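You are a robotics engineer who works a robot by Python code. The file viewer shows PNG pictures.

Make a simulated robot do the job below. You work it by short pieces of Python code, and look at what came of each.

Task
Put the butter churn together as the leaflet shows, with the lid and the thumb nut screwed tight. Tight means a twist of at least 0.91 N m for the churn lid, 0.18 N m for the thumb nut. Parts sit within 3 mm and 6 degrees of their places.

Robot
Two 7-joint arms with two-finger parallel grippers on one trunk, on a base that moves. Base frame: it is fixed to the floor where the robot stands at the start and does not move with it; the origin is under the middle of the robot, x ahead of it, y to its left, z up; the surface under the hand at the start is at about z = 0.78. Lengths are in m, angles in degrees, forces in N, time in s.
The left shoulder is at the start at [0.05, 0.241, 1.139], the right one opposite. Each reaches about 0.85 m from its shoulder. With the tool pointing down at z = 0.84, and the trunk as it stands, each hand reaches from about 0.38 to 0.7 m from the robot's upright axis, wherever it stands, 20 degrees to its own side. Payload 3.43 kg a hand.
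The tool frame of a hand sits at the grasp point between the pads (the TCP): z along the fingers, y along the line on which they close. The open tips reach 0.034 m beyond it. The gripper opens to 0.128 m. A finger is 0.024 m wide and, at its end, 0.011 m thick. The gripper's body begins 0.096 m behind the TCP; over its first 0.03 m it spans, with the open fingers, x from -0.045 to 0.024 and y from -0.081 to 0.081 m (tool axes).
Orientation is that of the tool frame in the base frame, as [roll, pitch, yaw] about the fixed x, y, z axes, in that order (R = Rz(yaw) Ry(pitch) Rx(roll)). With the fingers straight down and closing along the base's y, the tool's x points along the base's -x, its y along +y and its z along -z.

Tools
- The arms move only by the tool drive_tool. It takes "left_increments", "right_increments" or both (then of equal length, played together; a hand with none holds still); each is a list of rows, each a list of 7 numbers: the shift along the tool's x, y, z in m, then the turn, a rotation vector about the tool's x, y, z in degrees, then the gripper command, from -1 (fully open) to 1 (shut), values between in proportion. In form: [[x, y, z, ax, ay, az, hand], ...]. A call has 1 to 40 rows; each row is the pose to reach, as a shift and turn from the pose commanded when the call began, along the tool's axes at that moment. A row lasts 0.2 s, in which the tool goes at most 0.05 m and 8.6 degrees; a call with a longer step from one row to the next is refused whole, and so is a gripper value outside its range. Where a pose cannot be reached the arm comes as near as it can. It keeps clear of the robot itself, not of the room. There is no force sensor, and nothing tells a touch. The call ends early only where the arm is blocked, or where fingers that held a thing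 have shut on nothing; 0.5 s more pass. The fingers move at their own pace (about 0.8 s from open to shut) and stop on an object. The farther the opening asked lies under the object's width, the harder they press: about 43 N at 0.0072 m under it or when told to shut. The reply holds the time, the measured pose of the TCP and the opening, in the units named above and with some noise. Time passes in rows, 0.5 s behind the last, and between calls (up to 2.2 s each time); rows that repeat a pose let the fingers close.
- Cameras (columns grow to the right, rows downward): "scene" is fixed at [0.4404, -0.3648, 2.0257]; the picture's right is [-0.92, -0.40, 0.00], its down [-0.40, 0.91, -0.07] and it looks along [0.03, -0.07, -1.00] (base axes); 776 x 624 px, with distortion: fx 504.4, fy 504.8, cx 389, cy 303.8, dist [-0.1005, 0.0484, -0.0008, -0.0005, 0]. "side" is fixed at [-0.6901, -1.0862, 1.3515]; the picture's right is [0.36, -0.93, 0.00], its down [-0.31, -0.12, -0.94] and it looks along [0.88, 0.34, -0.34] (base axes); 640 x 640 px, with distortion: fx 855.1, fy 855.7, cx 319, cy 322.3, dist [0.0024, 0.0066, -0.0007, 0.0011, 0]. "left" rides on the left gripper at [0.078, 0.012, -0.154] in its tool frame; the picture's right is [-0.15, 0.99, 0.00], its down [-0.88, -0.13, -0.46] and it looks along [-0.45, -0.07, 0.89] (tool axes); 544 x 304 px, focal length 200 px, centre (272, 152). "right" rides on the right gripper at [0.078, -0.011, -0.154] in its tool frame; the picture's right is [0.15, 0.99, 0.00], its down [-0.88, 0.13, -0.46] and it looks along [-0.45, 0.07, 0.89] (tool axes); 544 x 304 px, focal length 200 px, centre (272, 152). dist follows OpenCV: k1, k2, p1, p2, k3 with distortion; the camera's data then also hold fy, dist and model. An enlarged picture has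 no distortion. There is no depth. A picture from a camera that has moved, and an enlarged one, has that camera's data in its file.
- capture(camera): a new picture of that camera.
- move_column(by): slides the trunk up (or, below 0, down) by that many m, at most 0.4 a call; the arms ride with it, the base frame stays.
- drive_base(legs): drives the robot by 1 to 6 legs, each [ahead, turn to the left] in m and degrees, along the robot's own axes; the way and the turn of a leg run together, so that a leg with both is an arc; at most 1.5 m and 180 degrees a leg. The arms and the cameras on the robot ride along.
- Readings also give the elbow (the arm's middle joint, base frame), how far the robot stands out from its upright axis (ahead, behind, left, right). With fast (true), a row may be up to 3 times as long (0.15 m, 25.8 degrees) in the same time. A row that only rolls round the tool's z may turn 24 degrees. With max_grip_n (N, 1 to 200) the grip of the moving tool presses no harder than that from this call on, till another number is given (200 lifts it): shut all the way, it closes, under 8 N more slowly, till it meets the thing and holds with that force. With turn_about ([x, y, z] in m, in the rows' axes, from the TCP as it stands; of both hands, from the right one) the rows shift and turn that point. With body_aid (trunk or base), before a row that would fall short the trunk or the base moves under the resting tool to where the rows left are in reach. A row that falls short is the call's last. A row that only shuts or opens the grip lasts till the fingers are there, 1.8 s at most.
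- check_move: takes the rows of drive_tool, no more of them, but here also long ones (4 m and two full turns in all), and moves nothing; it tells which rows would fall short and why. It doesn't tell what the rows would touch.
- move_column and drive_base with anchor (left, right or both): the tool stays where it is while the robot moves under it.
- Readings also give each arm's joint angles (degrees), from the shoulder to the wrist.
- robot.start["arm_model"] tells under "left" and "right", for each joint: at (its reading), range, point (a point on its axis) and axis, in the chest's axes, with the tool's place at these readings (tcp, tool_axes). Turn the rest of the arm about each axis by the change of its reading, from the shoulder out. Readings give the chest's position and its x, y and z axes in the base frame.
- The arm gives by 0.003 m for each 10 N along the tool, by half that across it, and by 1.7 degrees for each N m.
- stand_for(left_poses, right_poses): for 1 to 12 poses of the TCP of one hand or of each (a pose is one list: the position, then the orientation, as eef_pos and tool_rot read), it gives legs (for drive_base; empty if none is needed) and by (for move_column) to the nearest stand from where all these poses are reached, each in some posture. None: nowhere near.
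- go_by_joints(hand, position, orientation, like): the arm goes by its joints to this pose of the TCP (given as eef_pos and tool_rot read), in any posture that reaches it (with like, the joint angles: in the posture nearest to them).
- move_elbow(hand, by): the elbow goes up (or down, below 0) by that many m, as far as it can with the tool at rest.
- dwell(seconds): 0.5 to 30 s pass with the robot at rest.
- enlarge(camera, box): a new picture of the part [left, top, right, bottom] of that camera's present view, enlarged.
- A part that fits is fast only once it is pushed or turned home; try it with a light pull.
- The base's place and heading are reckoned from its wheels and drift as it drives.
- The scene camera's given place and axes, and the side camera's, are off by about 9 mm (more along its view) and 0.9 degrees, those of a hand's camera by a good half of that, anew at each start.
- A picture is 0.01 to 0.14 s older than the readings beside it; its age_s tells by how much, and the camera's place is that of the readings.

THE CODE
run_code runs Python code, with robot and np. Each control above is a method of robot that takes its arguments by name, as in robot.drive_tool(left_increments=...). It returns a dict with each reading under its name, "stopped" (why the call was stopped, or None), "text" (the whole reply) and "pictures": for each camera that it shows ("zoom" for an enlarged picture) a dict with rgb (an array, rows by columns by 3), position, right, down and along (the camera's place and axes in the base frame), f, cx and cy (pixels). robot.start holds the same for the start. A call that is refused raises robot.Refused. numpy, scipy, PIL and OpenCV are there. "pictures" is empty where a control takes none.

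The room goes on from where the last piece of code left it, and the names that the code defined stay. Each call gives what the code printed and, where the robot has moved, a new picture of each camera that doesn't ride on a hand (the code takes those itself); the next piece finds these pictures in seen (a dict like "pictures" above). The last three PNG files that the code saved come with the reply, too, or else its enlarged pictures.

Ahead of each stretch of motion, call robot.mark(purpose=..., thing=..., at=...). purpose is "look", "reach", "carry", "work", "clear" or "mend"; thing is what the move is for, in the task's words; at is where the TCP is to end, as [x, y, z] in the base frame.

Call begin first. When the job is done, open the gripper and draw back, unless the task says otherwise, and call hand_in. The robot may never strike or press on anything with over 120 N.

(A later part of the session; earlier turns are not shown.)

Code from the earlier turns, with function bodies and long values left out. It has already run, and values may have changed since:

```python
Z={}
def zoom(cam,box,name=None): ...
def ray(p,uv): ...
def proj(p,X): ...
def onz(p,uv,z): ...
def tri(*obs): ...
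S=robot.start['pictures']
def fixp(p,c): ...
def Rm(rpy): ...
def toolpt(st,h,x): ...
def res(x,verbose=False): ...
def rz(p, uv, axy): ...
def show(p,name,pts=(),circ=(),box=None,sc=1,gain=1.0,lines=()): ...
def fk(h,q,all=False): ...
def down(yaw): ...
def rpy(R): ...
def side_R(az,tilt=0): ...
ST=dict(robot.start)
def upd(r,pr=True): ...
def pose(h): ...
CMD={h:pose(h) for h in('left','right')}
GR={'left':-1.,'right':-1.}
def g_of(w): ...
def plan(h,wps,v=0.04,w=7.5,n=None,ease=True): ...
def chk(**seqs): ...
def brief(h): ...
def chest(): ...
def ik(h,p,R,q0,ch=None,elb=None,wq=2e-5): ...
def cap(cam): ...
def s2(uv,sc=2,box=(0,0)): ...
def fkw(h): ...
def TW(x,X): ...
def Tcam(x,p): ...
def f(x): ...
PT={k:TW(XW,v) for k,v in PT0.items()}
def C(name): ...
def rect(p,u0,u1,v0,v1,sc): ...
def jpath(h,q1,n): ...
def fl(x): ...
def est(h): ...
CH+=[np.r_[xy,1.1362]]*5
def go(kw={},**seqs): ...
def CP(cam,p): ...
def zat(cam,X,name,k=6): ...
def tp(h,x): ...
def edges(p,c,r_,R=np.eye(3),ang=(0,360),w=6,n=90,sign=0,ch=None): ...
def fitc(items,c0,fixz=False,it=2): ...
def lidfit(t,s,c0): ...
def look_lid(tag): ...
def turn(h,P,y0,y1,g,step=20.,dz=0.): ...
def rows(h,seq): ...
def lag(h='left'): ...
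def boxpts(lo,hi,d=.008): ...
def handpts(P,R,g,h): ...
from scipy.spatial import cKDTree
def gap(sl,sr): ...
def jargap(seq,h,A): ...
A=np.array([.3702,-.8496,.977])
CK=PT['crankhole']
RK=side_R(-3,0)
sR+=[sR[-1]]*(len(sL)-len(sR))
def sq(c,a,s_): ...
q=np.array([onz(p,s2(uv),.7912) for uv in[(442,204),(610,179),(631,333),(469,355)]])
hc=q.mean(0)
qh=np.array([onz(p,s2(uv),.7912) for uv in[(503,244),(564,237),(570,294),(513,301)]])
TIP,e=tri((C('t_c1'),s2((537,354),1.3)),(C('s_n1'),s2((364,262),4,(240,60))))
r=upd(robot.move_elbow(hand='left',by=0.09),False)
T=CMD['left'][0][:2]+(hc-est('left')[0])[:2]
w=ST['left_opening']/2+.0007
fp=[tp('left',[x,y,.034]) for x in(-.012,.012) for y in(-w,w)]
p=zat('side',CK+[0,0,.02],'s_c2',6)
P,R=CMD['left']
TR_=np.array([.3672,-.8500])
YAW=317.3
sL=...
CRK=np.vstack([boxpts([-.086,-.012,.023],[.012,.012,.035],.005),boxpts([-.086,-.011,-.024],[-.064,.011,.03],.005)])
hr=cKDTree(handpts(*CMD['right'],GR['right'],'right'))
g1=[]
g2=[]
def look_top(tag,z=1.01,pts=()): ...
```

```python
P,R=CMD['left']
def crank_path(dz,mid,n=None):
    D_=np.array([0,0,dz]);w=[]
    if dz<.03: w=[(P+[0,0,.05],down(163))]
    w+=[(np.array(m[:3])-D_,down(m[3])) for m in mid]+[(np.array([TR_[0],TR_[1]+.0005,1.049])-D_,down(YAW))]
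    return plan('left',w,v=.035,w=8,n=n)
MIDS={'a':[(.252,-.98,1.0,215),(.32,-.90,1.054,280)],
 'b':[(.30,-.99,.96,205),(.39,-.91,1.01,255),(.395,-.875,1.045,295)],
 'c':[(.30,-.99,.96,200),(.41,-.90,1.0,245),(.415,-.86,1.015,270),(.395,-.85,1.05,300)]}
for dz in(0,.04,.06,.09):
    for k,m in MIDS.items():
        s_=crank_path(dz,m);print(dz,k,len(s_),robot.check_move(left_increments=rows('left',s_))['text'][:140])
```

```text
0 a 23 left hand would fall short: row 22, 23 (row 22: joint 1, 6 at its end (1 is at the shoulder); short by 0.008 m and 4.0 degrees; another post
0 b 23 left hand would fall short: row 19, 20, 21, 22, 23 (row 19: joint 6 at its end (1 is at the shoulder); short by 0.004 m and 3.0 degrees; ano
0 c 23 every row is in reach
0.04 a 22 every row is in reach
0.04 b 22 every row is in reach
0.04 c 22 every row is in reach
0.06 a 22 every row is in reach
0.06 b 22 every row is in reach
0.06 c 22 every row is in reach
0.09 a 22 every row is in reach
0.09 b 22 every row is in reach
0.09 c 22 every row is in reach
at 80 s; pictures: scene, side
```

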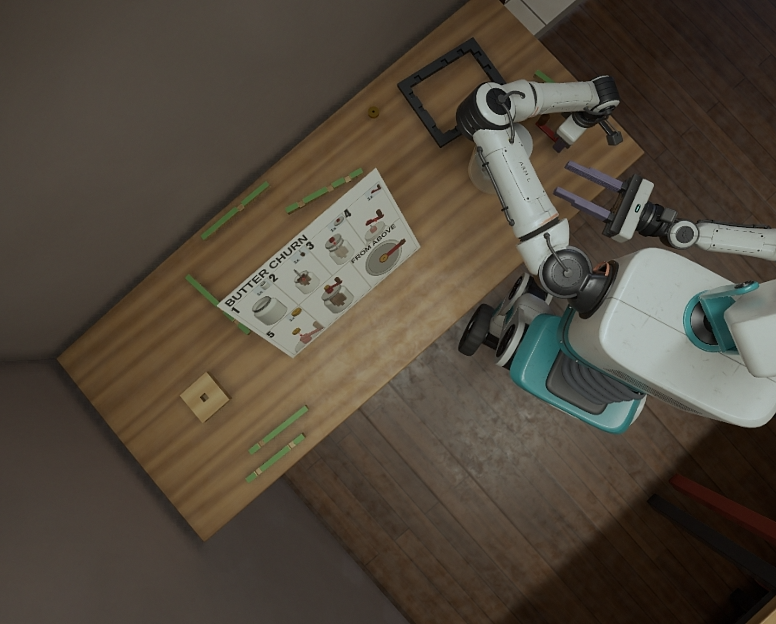

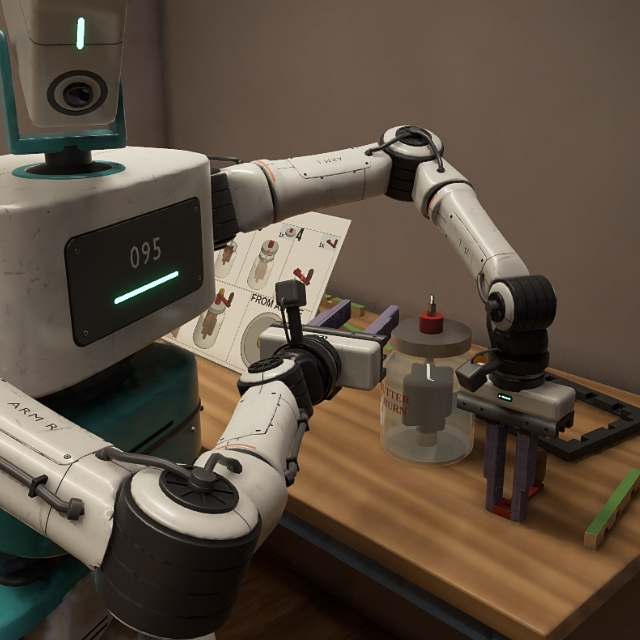

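```python
robot.mark(purpose='carry',thing='crank of the butter churn',at=[.367,-.85,1.017])
c0=np.mean(CH,0);print(c0)
r=upd(robot.move_column(by=0.06),False);print(ST['trunk travel left (down, up)'],r['stopped'])
CH[:]=[c0+[0,0,.06]]*8
for h in CMD: CMD[h]=(CMD[h][0]+[0,0,.06],CMD[h][1]);brief(h)
sL=plan('left',[([.250,-.98,1.0],down(212)),([.315,-.905,1.058],down(278)),([TR_[0],TR_[1]+.0005,1.050],down(YAW))],v=.035,w=8)
def gaps(seq,extra,g=None):
    hr=cKDTree(handpts(*CMD['right'],GR['right'],'right'));g1=[];g2=[]
    for a in seq:
        X=np.vstack([a[0]+extra@a[1].T,handpts(a[0],a[1],a[2] if g is None else g,'left')]);g1.append(round(float(hr.query(X)[0].min()),3));r_=np.linalg.norm(X[:,:2]-TR_,axis=1)
        g2.append(round(float(min(np.hypot(np.maximum(r_-R_,0),np.maximum(X[:,2]-z_,0)).min() for R_,z_ in[(.066,.915),(.055,.955),(.016,.977),(.006,1.007)])),3))
    print(g1,g2);return min(g1),min(g2)
a_,b_=gaps(sL,CRK,g_of(.023));assert a_>.012 and b_>.006
if 'every row' in chk(left=sL)['text']:
    go(left=sL);look_top('c3',1.015)
```

```text
[-0.0333 -0.5213  1.136 ]
[-0.367, 0.034] None
left t 81.2 [ 0.2308 -0.9819  0.872 ] [179.9, -0.1, 158.8] open 0.023 err mm [-0.7 -0.3 -2.5] deg [ 0.13  0.06 -0.  ] 
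   q [103.9, 55.5, -124.5, 105.1, -88.1, 66.0, -59.5] elbow [0.432, -0.7982, 1.2314] chest [-0.0322, -0.5218, 1.1958]
right t 81.2 [ 0.2104 -0.7995  1.0757] [10.4, -89.9, 166.7] open 0.0499 err mm [ 0.4  0.5 -2.3] deg [-0.02 -0.1   0.1 ] 
   q [74.6, 6.7, -101.2, 114.1, 144.6, 18.7, 106.8] elbow [-0.3184, -0.8489, 1.1097] chest [-0.0322, -0.5218, 1.1958]
[0.065, 0.074, 0.074, 0.075, 0.073, 0.072, 0.072, 0.075, 0.076, 0.077, 0.075, 0.066, 0.059, 0.055, 0.052, 0.05, 0.049, 0.05, 0.053, 0.054, 0.055, 0.056] [0.071, 0.076, 0.064, 0.053, 0.046, 0.044, 0.038, 0.035, 0.036, 0.039, 0.045, 0.043, 0.04, 0.044, 0.046, 0.044, 0.033, 0.022, 0.015, 0.012, 0.009, 0.008]
every row is in reach
left t 86.1 [ 0.3684 -0.8502  1.0498] [-180.0, -0.2, -42.9] open 0.023 err mm [ 1.2 -0.7 -0.2] deg [-0.14 -0.15 -0.2 ] 
   q [139.2, 97.0, -116.8, 124.6, -81.7, 111.2, 82.4] elbow [0.5115, -0.6114, 1.1742] chest [-0.0321, -0.5214, 1.1944]
   est left [ 0.3681 -0.8499  1.05  ] minus cmd mm [ 0.9 -0.4 -0. ]
at 86 s; pictures: scene, side, a.png, b.png, c.png
```

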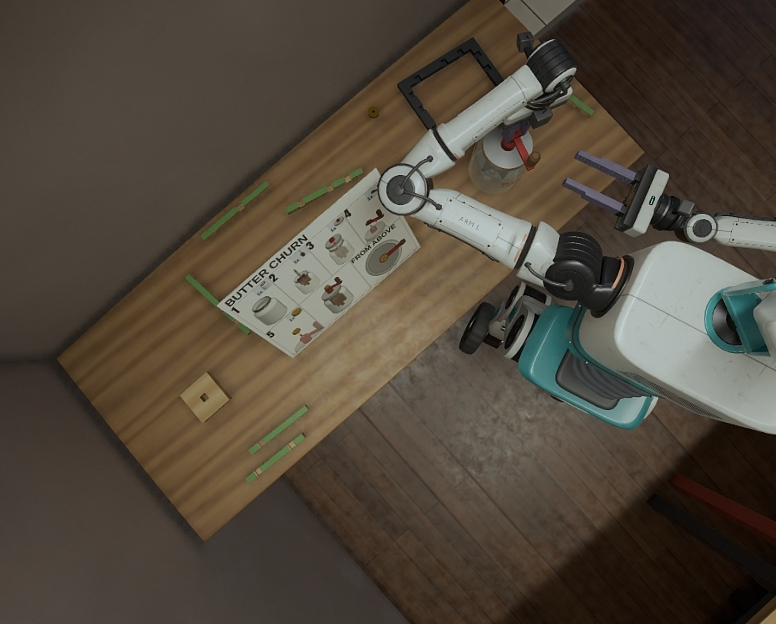

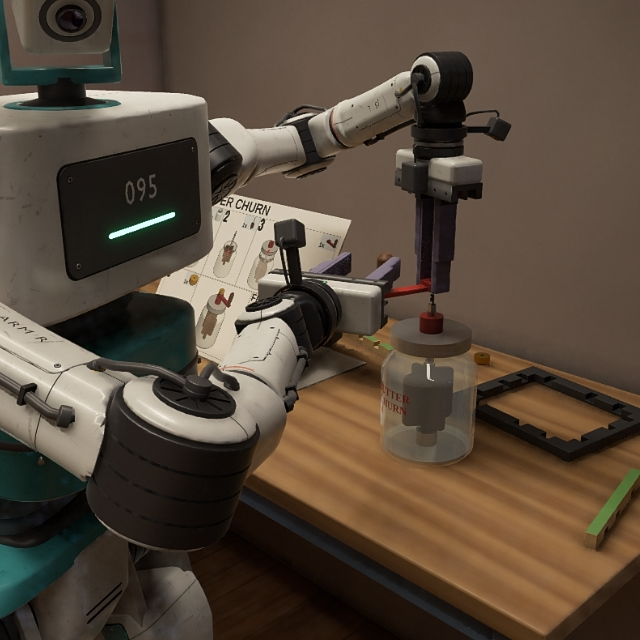

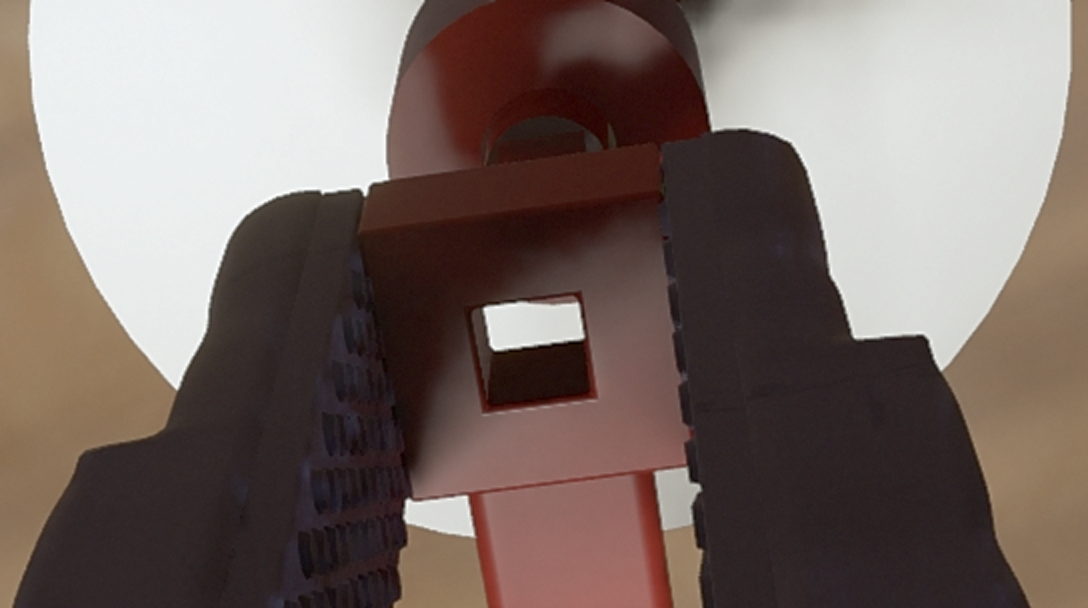

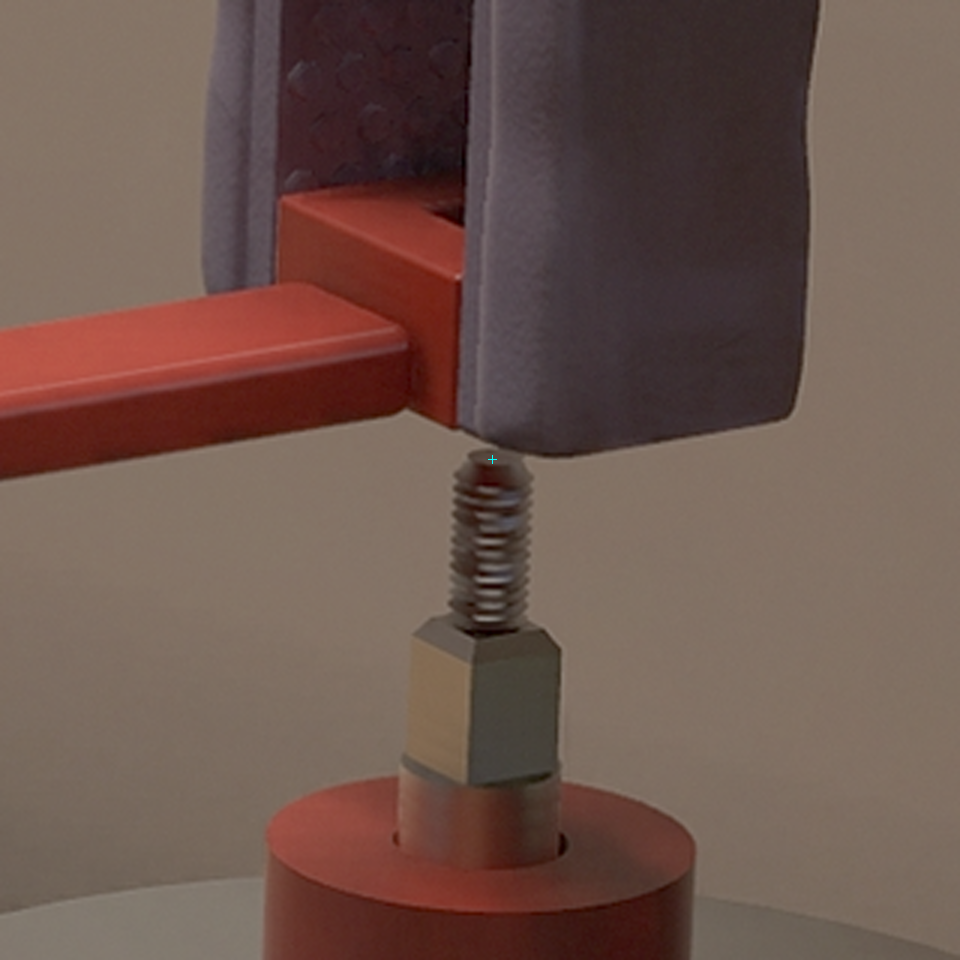

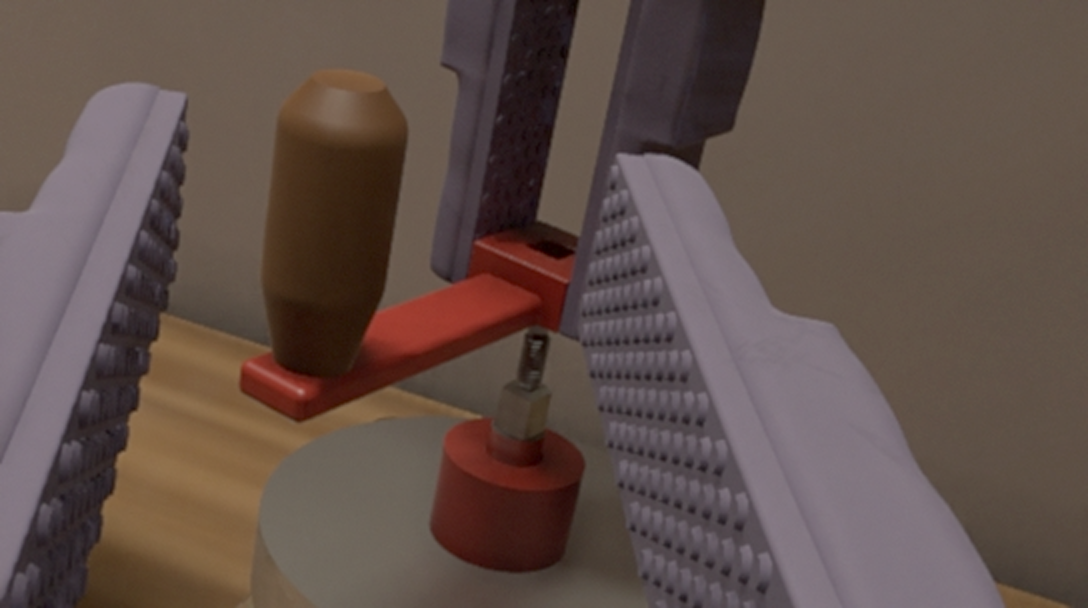

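```python
p=C('l_c3');P,R=est('left')
hc=np.array([onz(p,s2(uv),P[2]-.0228) for uv in[(467,308),(582,291),(598,399),(483,413)]]).mean(0)
ax=fitc([(p,0,.016,dict(ang=(250,370),w=12)),(p,.006,.006,dict(ang=(260,360),w=8,n=30))],[TR_[0],TR_[1],.9765],fixz=True)
ax2=fitc([(p,-.022,.055,dict(w=12,n=180))],[TR_[0],TR_[1],.9765],fixz=True)
print(hc,ax,ax2,'offset hole-axis',(hc-ax[0])[:2],(hc-ax2[0])[:2],R.T@(hc-P))
p=C('s_c3');b=(160,140)
c1=s2((281,197),3,b);c2=s2((458,278),3,b)
mid=TIP[:2]-R[:2,0]*.0117
for uv,sg in((c1,-1),(c2,1)): print(rz(p,uv,mid+sg*R[:2,1]*.0118))
p=C('t_c3');zt=1.0275
show(p,'a',pts=[a for a,b in sq([TIP[0],TIP[1],zt],317.1,.0235)]+[np.r_[TIP[:2]-R[:2,0]*.075,zt+.046]],circ=[([TIP[0],TIP[1],.9768],.016)],box=[300,200,560,460],sc=3.5,gain=1.5)
```

```text
[ 0.3687 -0.8502  1.0272] (array([ 0.3672, -0.8502,  0.9765]), 0.37, [49, 30]) (array([ 0.367 , -0.8497,  0.9765]), 0.34, [58]) offset hole-axis [ 0.0015 -0.    ] [ 0.0017 -0.0004] [ 0.0005 -0.0001  0.0228]
(0.0001, 1.0251)
(-0.0002, 1.0252)
at 86 s; pictures: a.png
```

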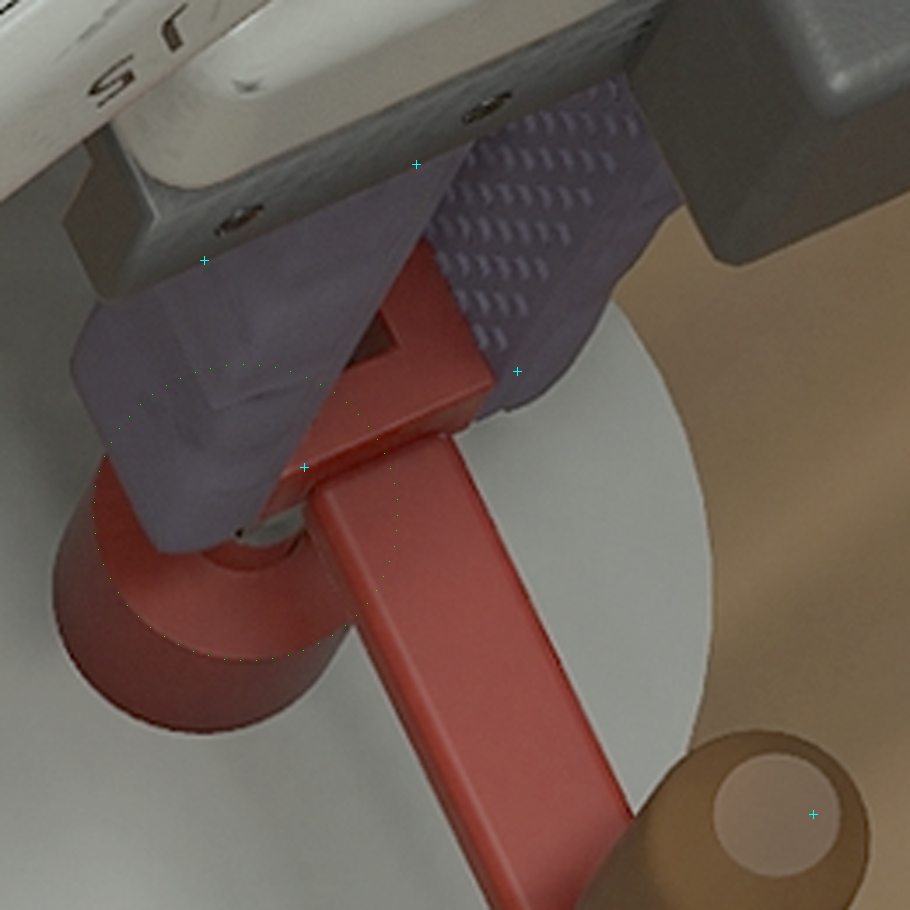

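```python
cc,e=tri((C('t_c3'),s2((494,382),3.5,(300,200))),(C('s_c3'),c2));ctr=cc+R@[.0115,-.0117,0];print(ctr,e,ctr-TIP)
d=-((ctr-TIP)[:2]+(hc-ax[0])[:2])/2;print(d);assert np.linalg.norm(d)<.003
P,R=CMD['left'];T=P[:2]+d
robot.mark(purpose='work',thing='crank of the butter churn',at=fl([T[0],T[1],1.017]))
go(left=[(np.r_[T,z],R,1.) for z in(1.048,1.044,1.038,1.033,1.0305)])
look_top('c4',1.005)
```

```text
[ 0.371  -0.8488  1.0248] [0.0001, 0.0001] [0.0013 0.0006 0.0184]
[-0.0014 -0.0003]
left t 87.4 [ 0.3659 -0.8508  1.0299] [-180.0, -0.3, -42.9] open 0.023 err mm [ 0.1 -1.  -0.6] deg [-0.2  -0.22 -0.2 ] 
   q [136.7, 97.9, -118.1, 125.8, -84.1, 108.2, 82.2] elbow [0.5132, -0.6059, 1.1701] chest [-0.0322, -0.5215, 1.1945]
   est left [ 0.3658 -0.8508  1.0305] minus cmd mm [-0. -1. -0.]
at 87 s; pictures: scene, side, a.png, b.png, c.png
```

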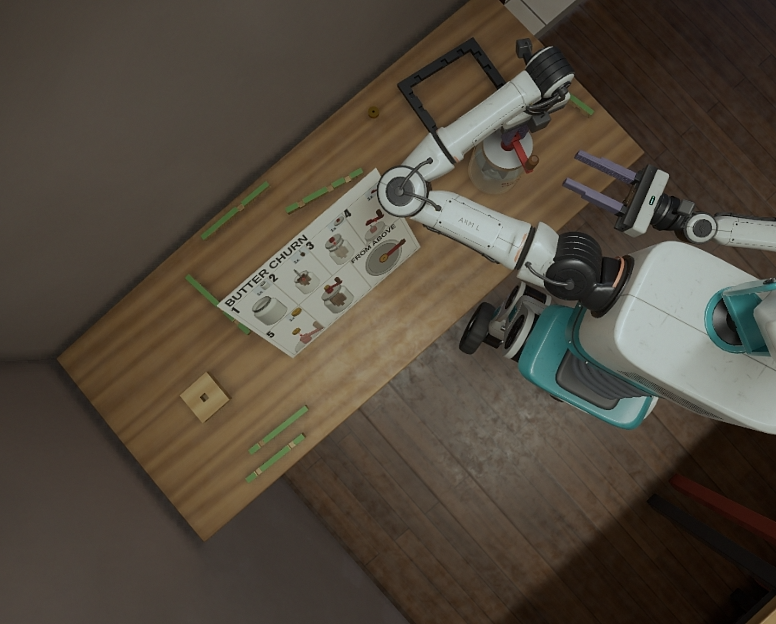

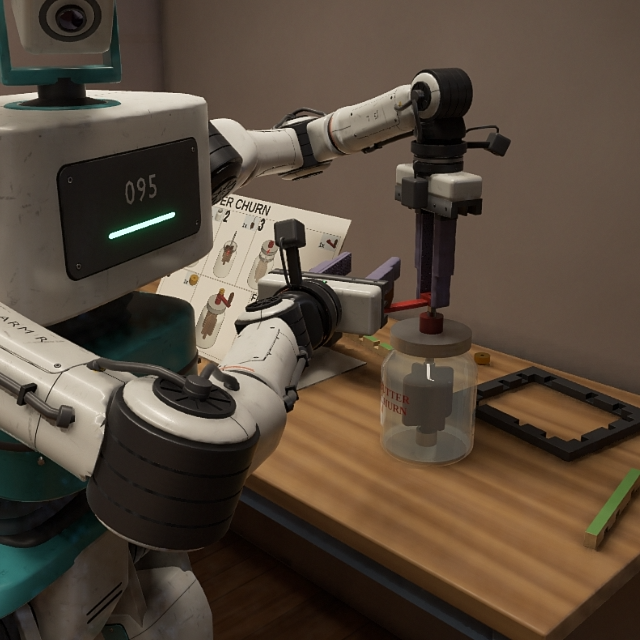

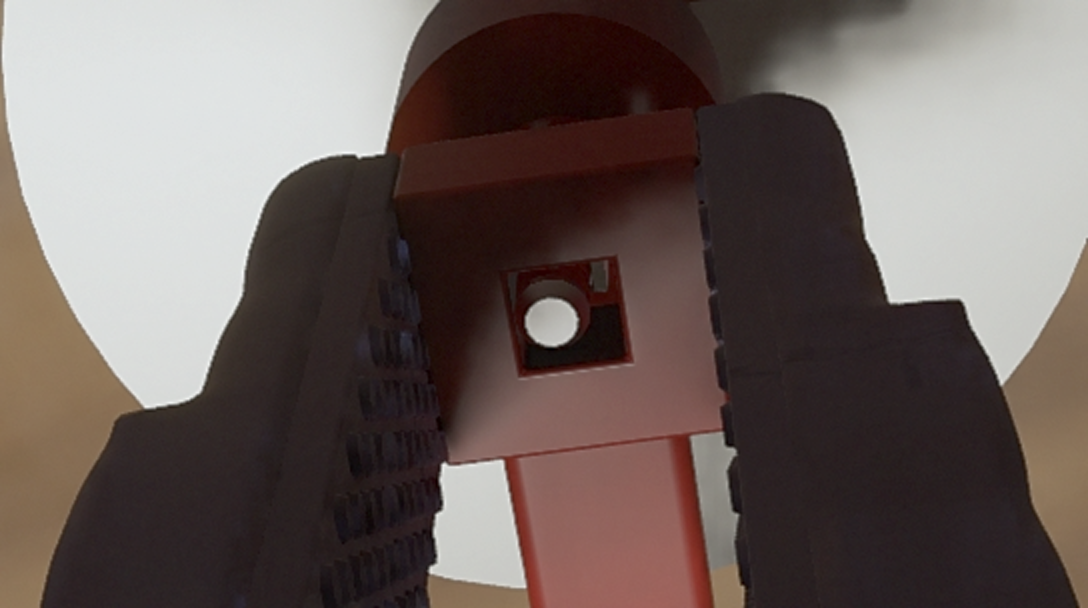

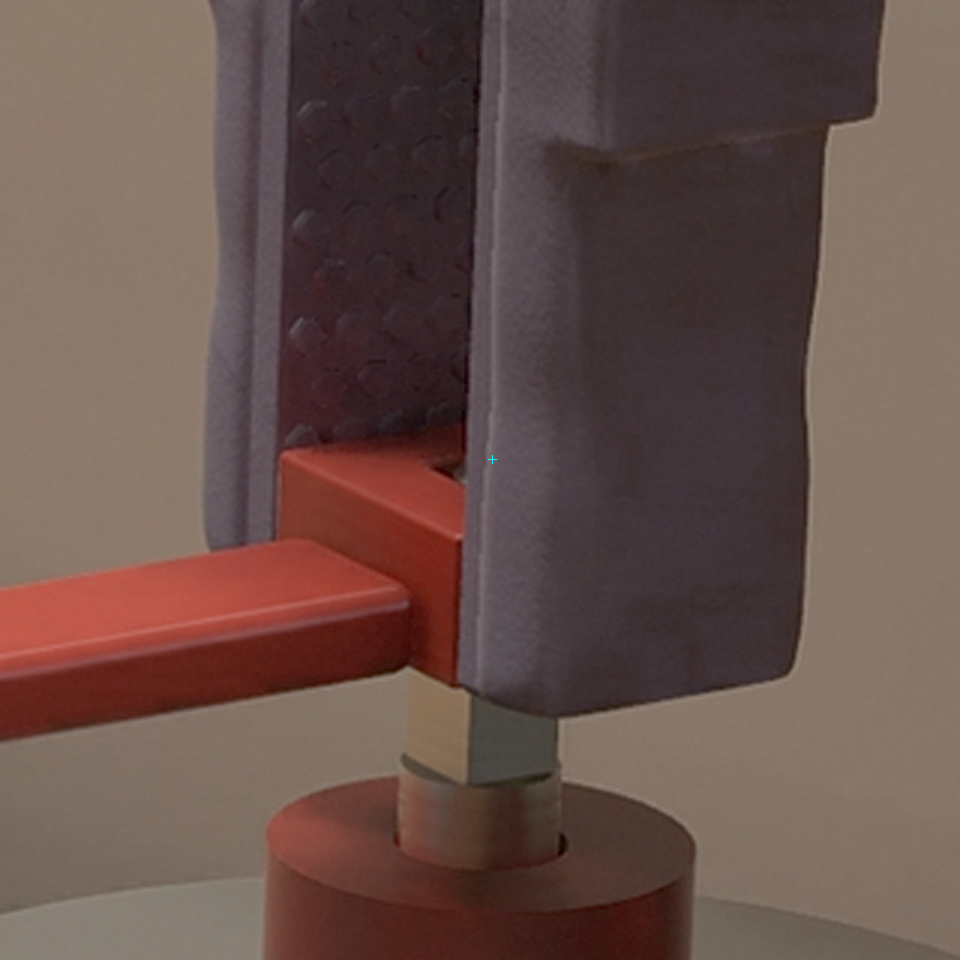

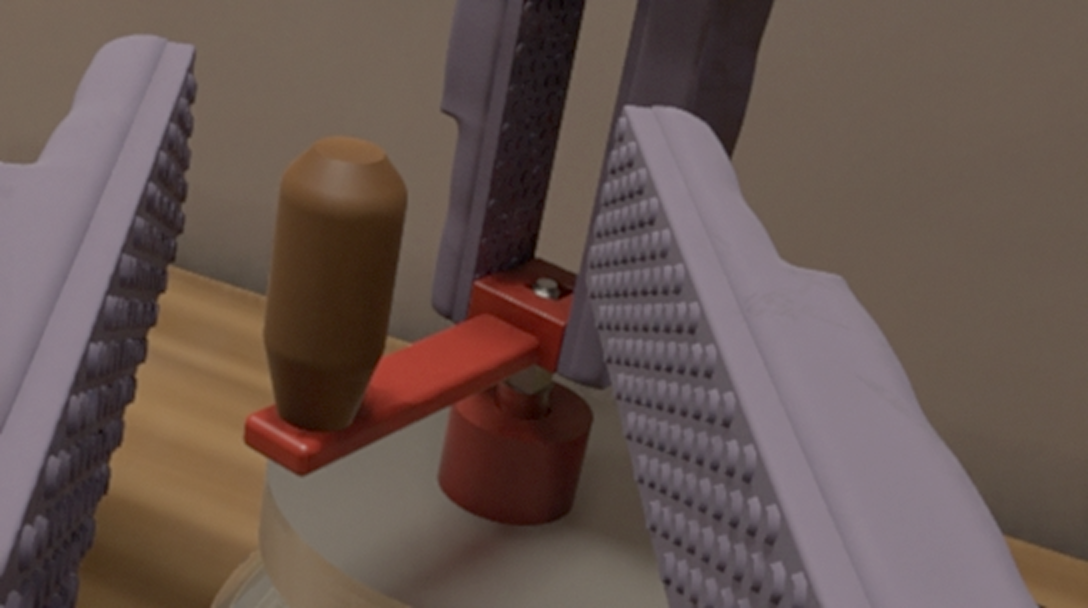

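```python
P,R=CMD['left'];T=(P+R@[0,-.0012,0])[:2]
go(left=[(np.r_[T,z],R,1.) for z in(1.030,1.028,1.025,1.021,1.017,1.013,1.0115)])
look_top('c5',1.0)
```

```text
left t 89.2 [ 0.3656 -0.8505  1.0168] [180.0, -0.7, -42.8] open 0.023 err mm [-1.1 -1.6  5.3] deg [-0.48 -0.51 -0.1 ] 
   q [134.9, 99.0, -118.5, 126.6, -86.1, 106.5, 81.7] elbow [0.512, -0.6019, 1.1668] chest [-0.0344, -0.5195, 1.1948]
   est left [ 0.3666 -0.8505  1.0184] minus cmd mm [-0.1 -1.5  6.9]
at 89 s; pictures: scene, side, a.png, b.png, c.png
```

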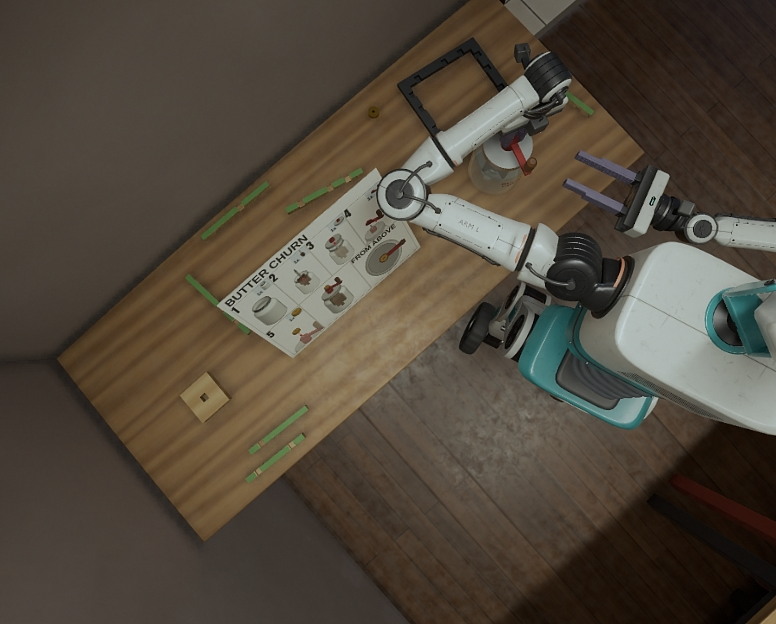

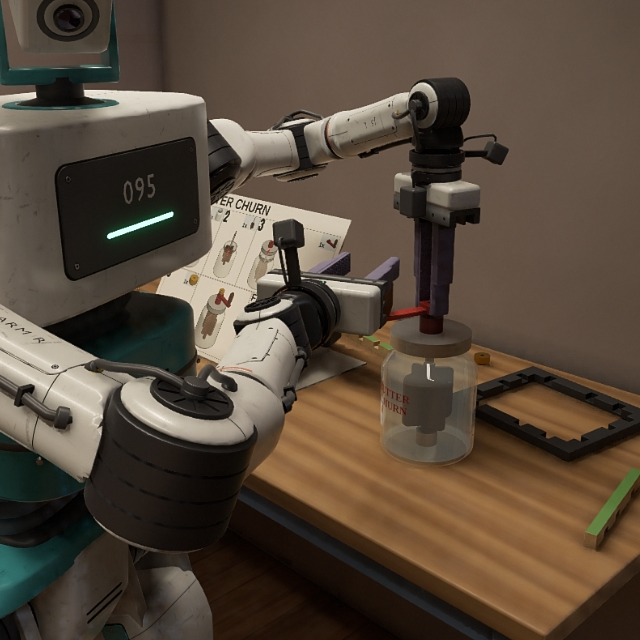

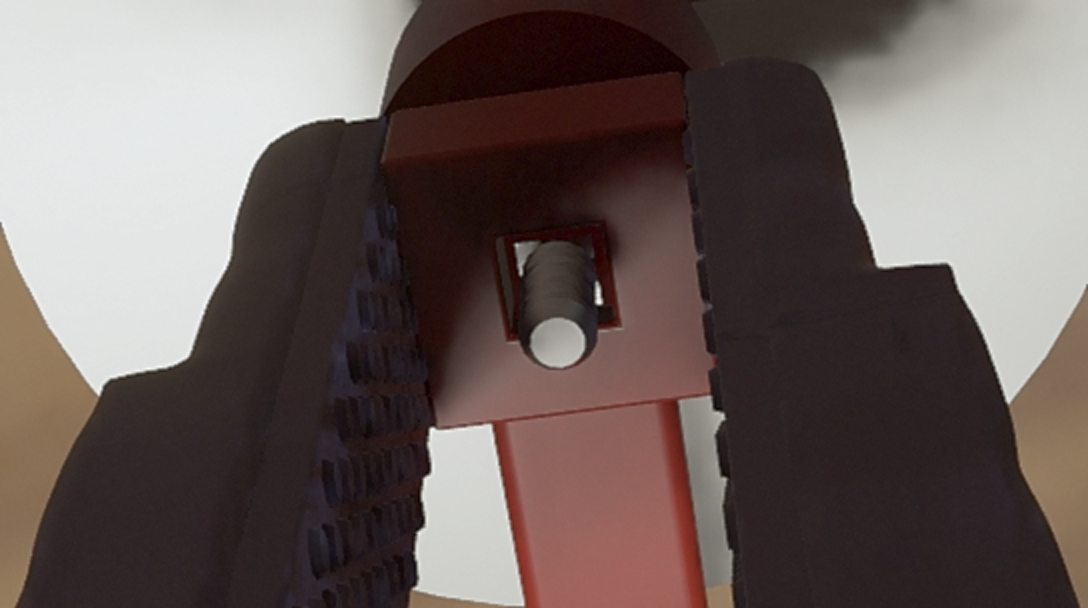

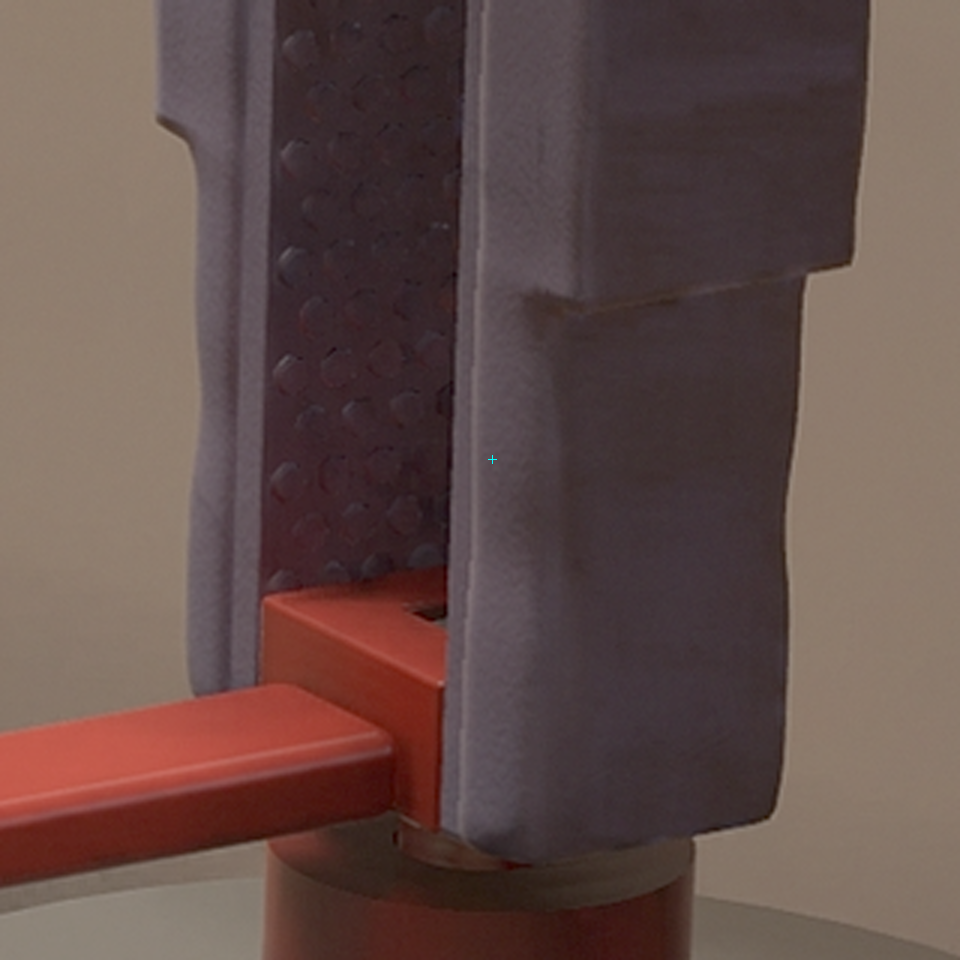

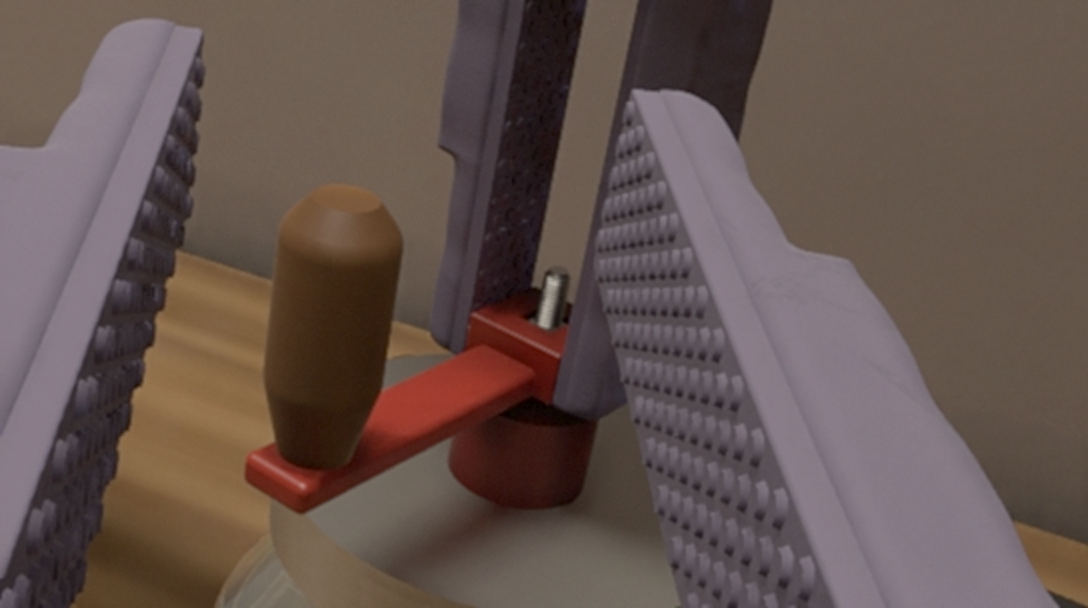

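```python
P,R=CMD['left'];P1=np.array([P[0],P[1]-.0006,1.0172])
p=zat('side',[.37,-.85,.90],'s_c6',4);show(p,'a',gain=1.4)
robot.mark(purpose='work',thing='crank of the butter churn',at=fl(P1))
s1=[(P1,R,1.)]+turn('left',P1,YAW,YAW+26,1.,step=9);s1+=[(P1,s1[-1][1],g_of(.044))]
go(left=s1);YAW+=26
p=zat('side',[.37,-.85,.90],'s_c7',4);show(p,'b',gain=1.4)
p=zat('scene',[.34,-.84,1.0],'t_c7',6);show(p,'c',gain=1.4)
# the room's corner, for the wall behind the nut
ps=CP('side',S['side']);pt=CP('scene',S['scene'])
def vplane(p,uv): o,d=ray(p,uv);n=np.array([d[1],-d[0]]);return n/np.linalg.norm(n),o[:2]
(n1,o1),(n2,o2)=vplane(ps,(163,100)),vplane(pt,(20,361))
cn=np.linalg.solve([n1,n2],[n1@o1,n2@o2]);U_=np.array([np.cos(np.radians(-26)),np.sin(np.radians(-26))]);N=PT['nut']
print('corner',cn,'wall-nut',(cn-N[:2])@U_,'edge-nut',(onz(C('t_nut'),(240,200),.78)[:2]-N[:2])@U_)
```

```text
left t 90.9 [ 0.3665 -0.8506  1.0158] [180.0, -0.3, -16.8] open 0.0442 err mm [-0.2 -1.1 -1.4] deg [-0.09 -0.29 -0.1 ] 
   q [132.0, 98.6, -116.2, 126.5, -85.7, 105.9, 107.7] elbow [0.5124, -0.6023, 1.1672] chest [-0.0322, -0.522, 1.1952]
   est left [ 0.3662 -0.8503  1.017 ] minus cmd mm [-0.4 -0.7 -0.2]
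corner [1.1771 0.0051] wall-nut 0.03893766168762456 edge-nut 0.06813656260245916
at 91 s; pictures: scene, side, a.png, b.png, c.png
```

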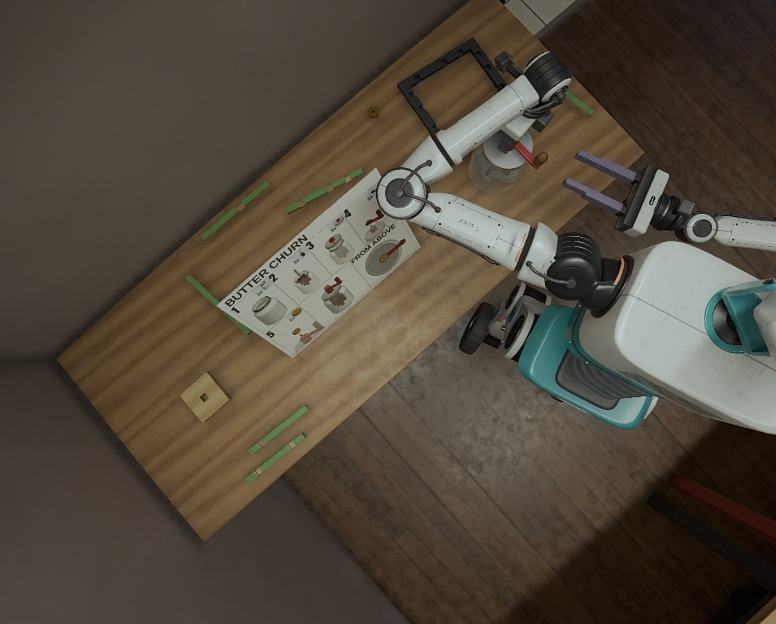

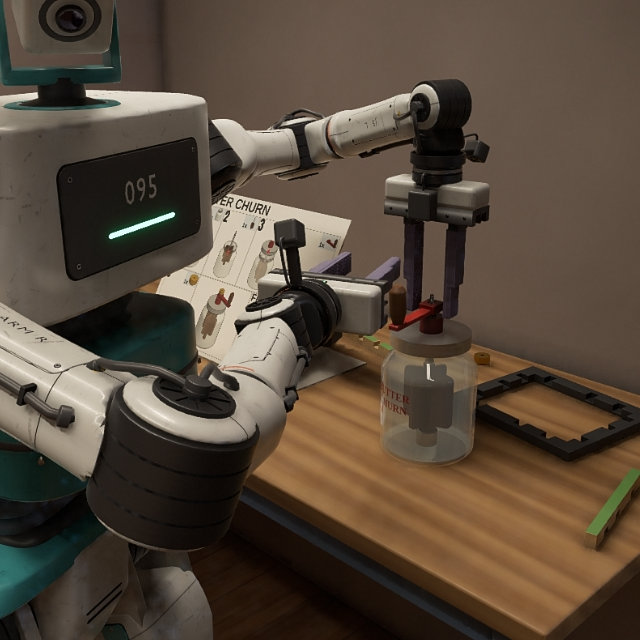

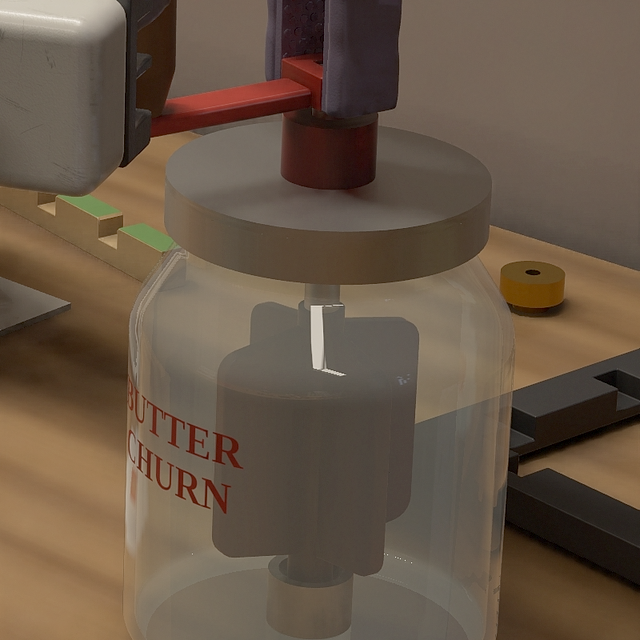

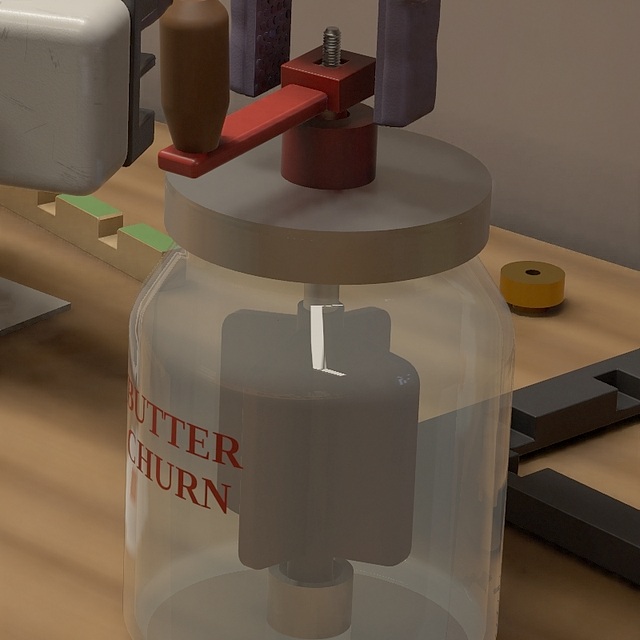

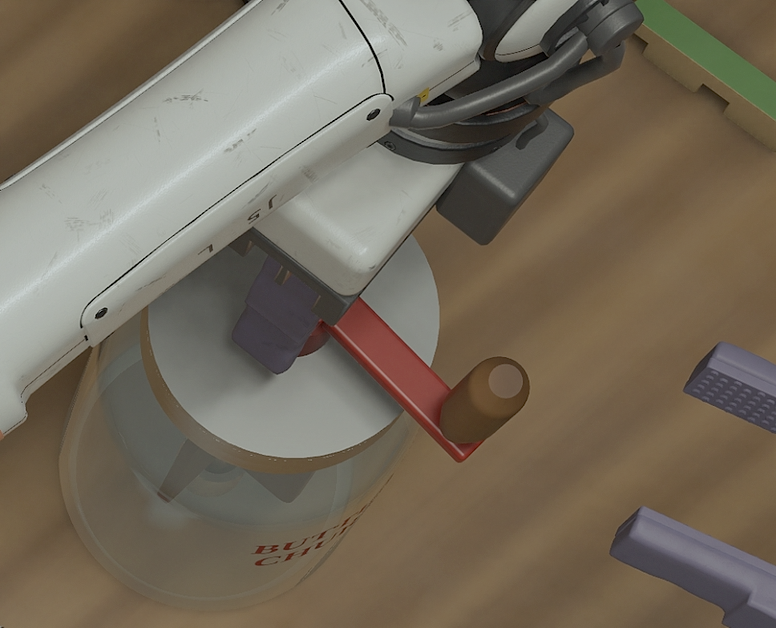

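```python
KN=onz(C('t_c7'),(505,380),1.040);print(KN,np.linalg.norm((KN-TIP)[:2]),np.degrees(np.arctan2(*(KN-TIP)[1::-1])))
P,R=CMD['left'];Nr=N[:2]-[.002,.0005]
robot.mark(purpose='reach',thing='thumb nut',at=fl([Nr[0],Nr[1],.816]))
sL=plan('left',[(P+[.002,0,.028],R),([.42,-.86,1.05],down(365)),([.56,-.865,1.0],down(425)),([.665,-.869,.93],down(464)),([Nr[0],Nr[1],.85],down(480),g_of(.05))],v=.035,w=8)
PK=np.r_[KN[:2],1.019]-RK[:,2]*.018
sR=plan('right',[(PK+[-.045,.002,.008],RK),(PK,RK,g_of(.04))],n=9);sR=[(*CMD['right'],GR['right'])]*(len(sL)-len(sR))+sR
print(gap(sL,sR),jargap(sL,'left',TR_))
print('to wall',[round(float(.068-((handpts(*a,'left')[:,:2]-Nr)@U_).max()),3) for a in sL])
q=ST['left_joint angles']
for p_,R_,g in sL[1::2]:
    q,e,el=ik('left',p_,R_,q);print('   ',p_,q.round(0),round(e,4),el)
chk(left=sL,right=sR);
```

```text
[ 0.2986 -0.8182  1.04  ] 0.0777109475128559 156.3090157126327
[0.089, 0.103, 0.122, 0.14, 0.155, 0.17, 0.182, 0.191, 0.202, 0.215, 0.23, 0.247, 0.266, 0.285, 0.303, 0.314, 0.32, 0.324, 0.325, 0.325, 0.324] [0.016, 0.017, 0.02, 0.033, 0.047, 0.058, 0.057, 0.058, 0.063, 0.072, 0.085, 0.101, 0.117, 0.135, 0.155, 0.173, 0.185, 0.194, 0.201, 0.204, 0.207]
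to wall [0.272, 0.263, 0.243, 0.224, 0.211, 0.201, 0.192, 0.186, 0.18, 0.166, 0.151, 0.137, 0.116, 0.095, 0.075, 0.057, 0.042, 0.029, 0.019, 0.013, 0.011]
    [ 0.3755 -0.8509  1.0474] [ 135.   97. -113.  124.  -82.  111.  112.] 0.0 [ 0.5136 -0.6071  1.1743]
    [ 0.4167 -0.8597  1.05  ] [ 130.   99. -108.  117.  -85.  112.  118.] 0.0 [ 0.5138 -0.5989  1.1721]
    [ 0.4519 -0.8618  1.0461] [ 126.  101. -104.  111.  -88.  112.  126.] 0.0 [ 0.5136 -0.59    1.1691]
    [ 0.4863 -0.8629  1.0348] [ 125.  102. -105.  106.  -91.  111.  133.] 0.0 [ 0.5131 -0.5829  1.1645]
    [ 0.5212 -0.8638  1.0188] [ 124.  103. -106.  100.  -94.  108.  141.] 0.0 [ 0.5126 -0.578   1.1616]
    [ 0.5577 -0.8649  1.0011] [ 124.  103. -108.   93.  -97.  105.  149.] 0.0 [ 0.5125 -0.5774  1.1614]
    [ 0.5988 -0.8664  0.9806] [ 123.  102. -111.   84.  -98.  100.  156.] 0.0 [ 0.5131 -0.5829  1.1647]
    [ 0.6412 -0.868   0.9527] [ 121.   99. -116.   72.  -96.   94.  163.] 0.0 [ 0.5139 -0.5961  1.1723]
    [ 0.6784 -0.8696  0.9105] [ 112.   93. -121.   58.  -87.   82.  169.] 0.0002 [ 0.5131 -0.6217  1.186 ]
    [ 0.7013 -0.8708  0.8593] [ 101.   85. -132.   45.  -67.   70.  169.] 0.0 [ 0.5065 -0.6627  1.191 ]
every row is in reach
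at 91 s; pictures: scene, side
```

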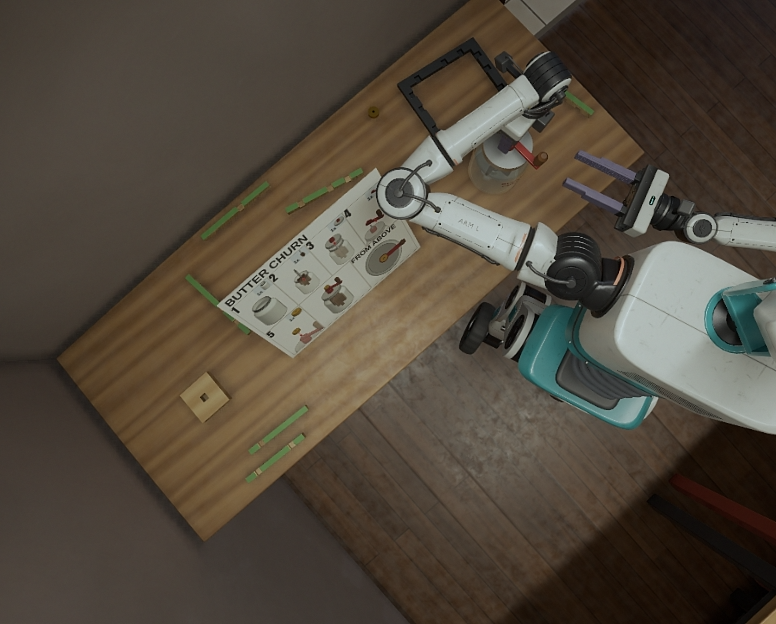

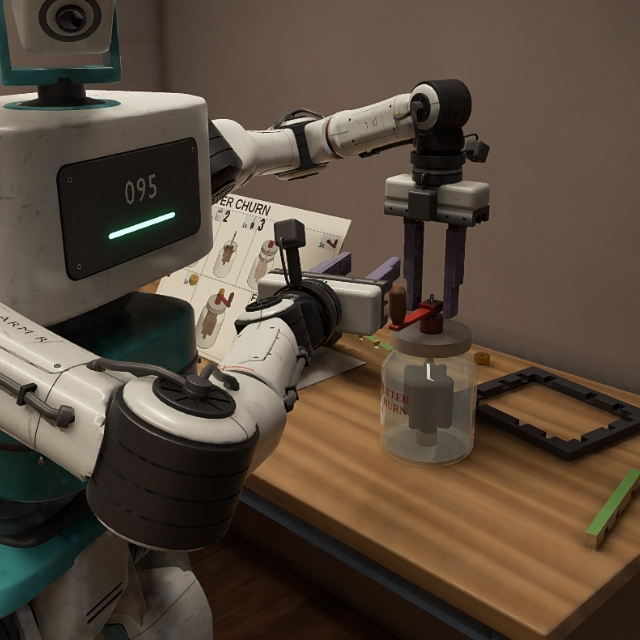

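```python
p=zat('scene',[.34,-.84,1.0],'t_c8',6)
df=np.abs(Z['t_c8']['rgb'][340:470,420:550].astype(float)-Z['t_c7']['rgb'][340:470,420:550]).mean();print('diff',df)
if df<4:
    go(left=sL,right=sR)
    w=ST['left_opening']/2+.0007;fp=[tp('left',[x,y,.034]) for x in(-.012,.012) for y in(-w,w)]
    p=zat('left',N+[0,0,.005],'l_u1',3);show(p,'a',pts=fp+[np.r_[est('left')[0][:2],N[2]]],circ=[(N,.014)],gain=1.3,sc=2)
    p=zat('side',N+[0,0,.03],'s_u1',6);show(p,'b',pts=fp,circ=[(N,.014)],gain=1.3,sc=1.3)
    p=zat('scene',[.34,-.84,1.0],'t_c9',6);show(p,'c',gain=1.4,pts=[KN,TIP])
else: show(p,'c',gain=1.4,pts=[KN,TIP])
```

```text
diff 0.793629191321499
left t 95.5 [ 0.7062 -0.8729  0.849 ] [-179.8, 0.4, 119.8] open 0.0497 err mm [ 1.5 -1.9 -1. ] deg [-0.45 -0.03 -0.2 ] 
   q [95.2, 82.0, -130.7, 40.9, -61.0, 68.0, 167.3] elbow [0.5009, -0.6734, 1.1885] chest [-0.0321, -0.522, 1.1953]
right t 95.5 [ 0.2803 -0.8159  1.0181] [27.8, -89.6, 149.3] open 0.0399 err mm [-0.3  1.3 -0.9] deg [-0.2  -0.34  0.1 ] 
   q [60.3, -4.6, -97.6, 93.8, 134.7, 9.8, 105.4] elbow [-0.2574, -0.8223, 1.043] chest [-0.0321, -0.522, 1.1953]
   est left [ 0.7055 -0.8732  0.8494] minus cmd mm [ 0.8 -2.2 -0.6]
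   est right [ 0.2802 -0.8167  1.0188] minus cmd mm [-0.4  0.6 -0.2]
at 95 s; pictures: scene, side, a.png, b.png, c.png
```

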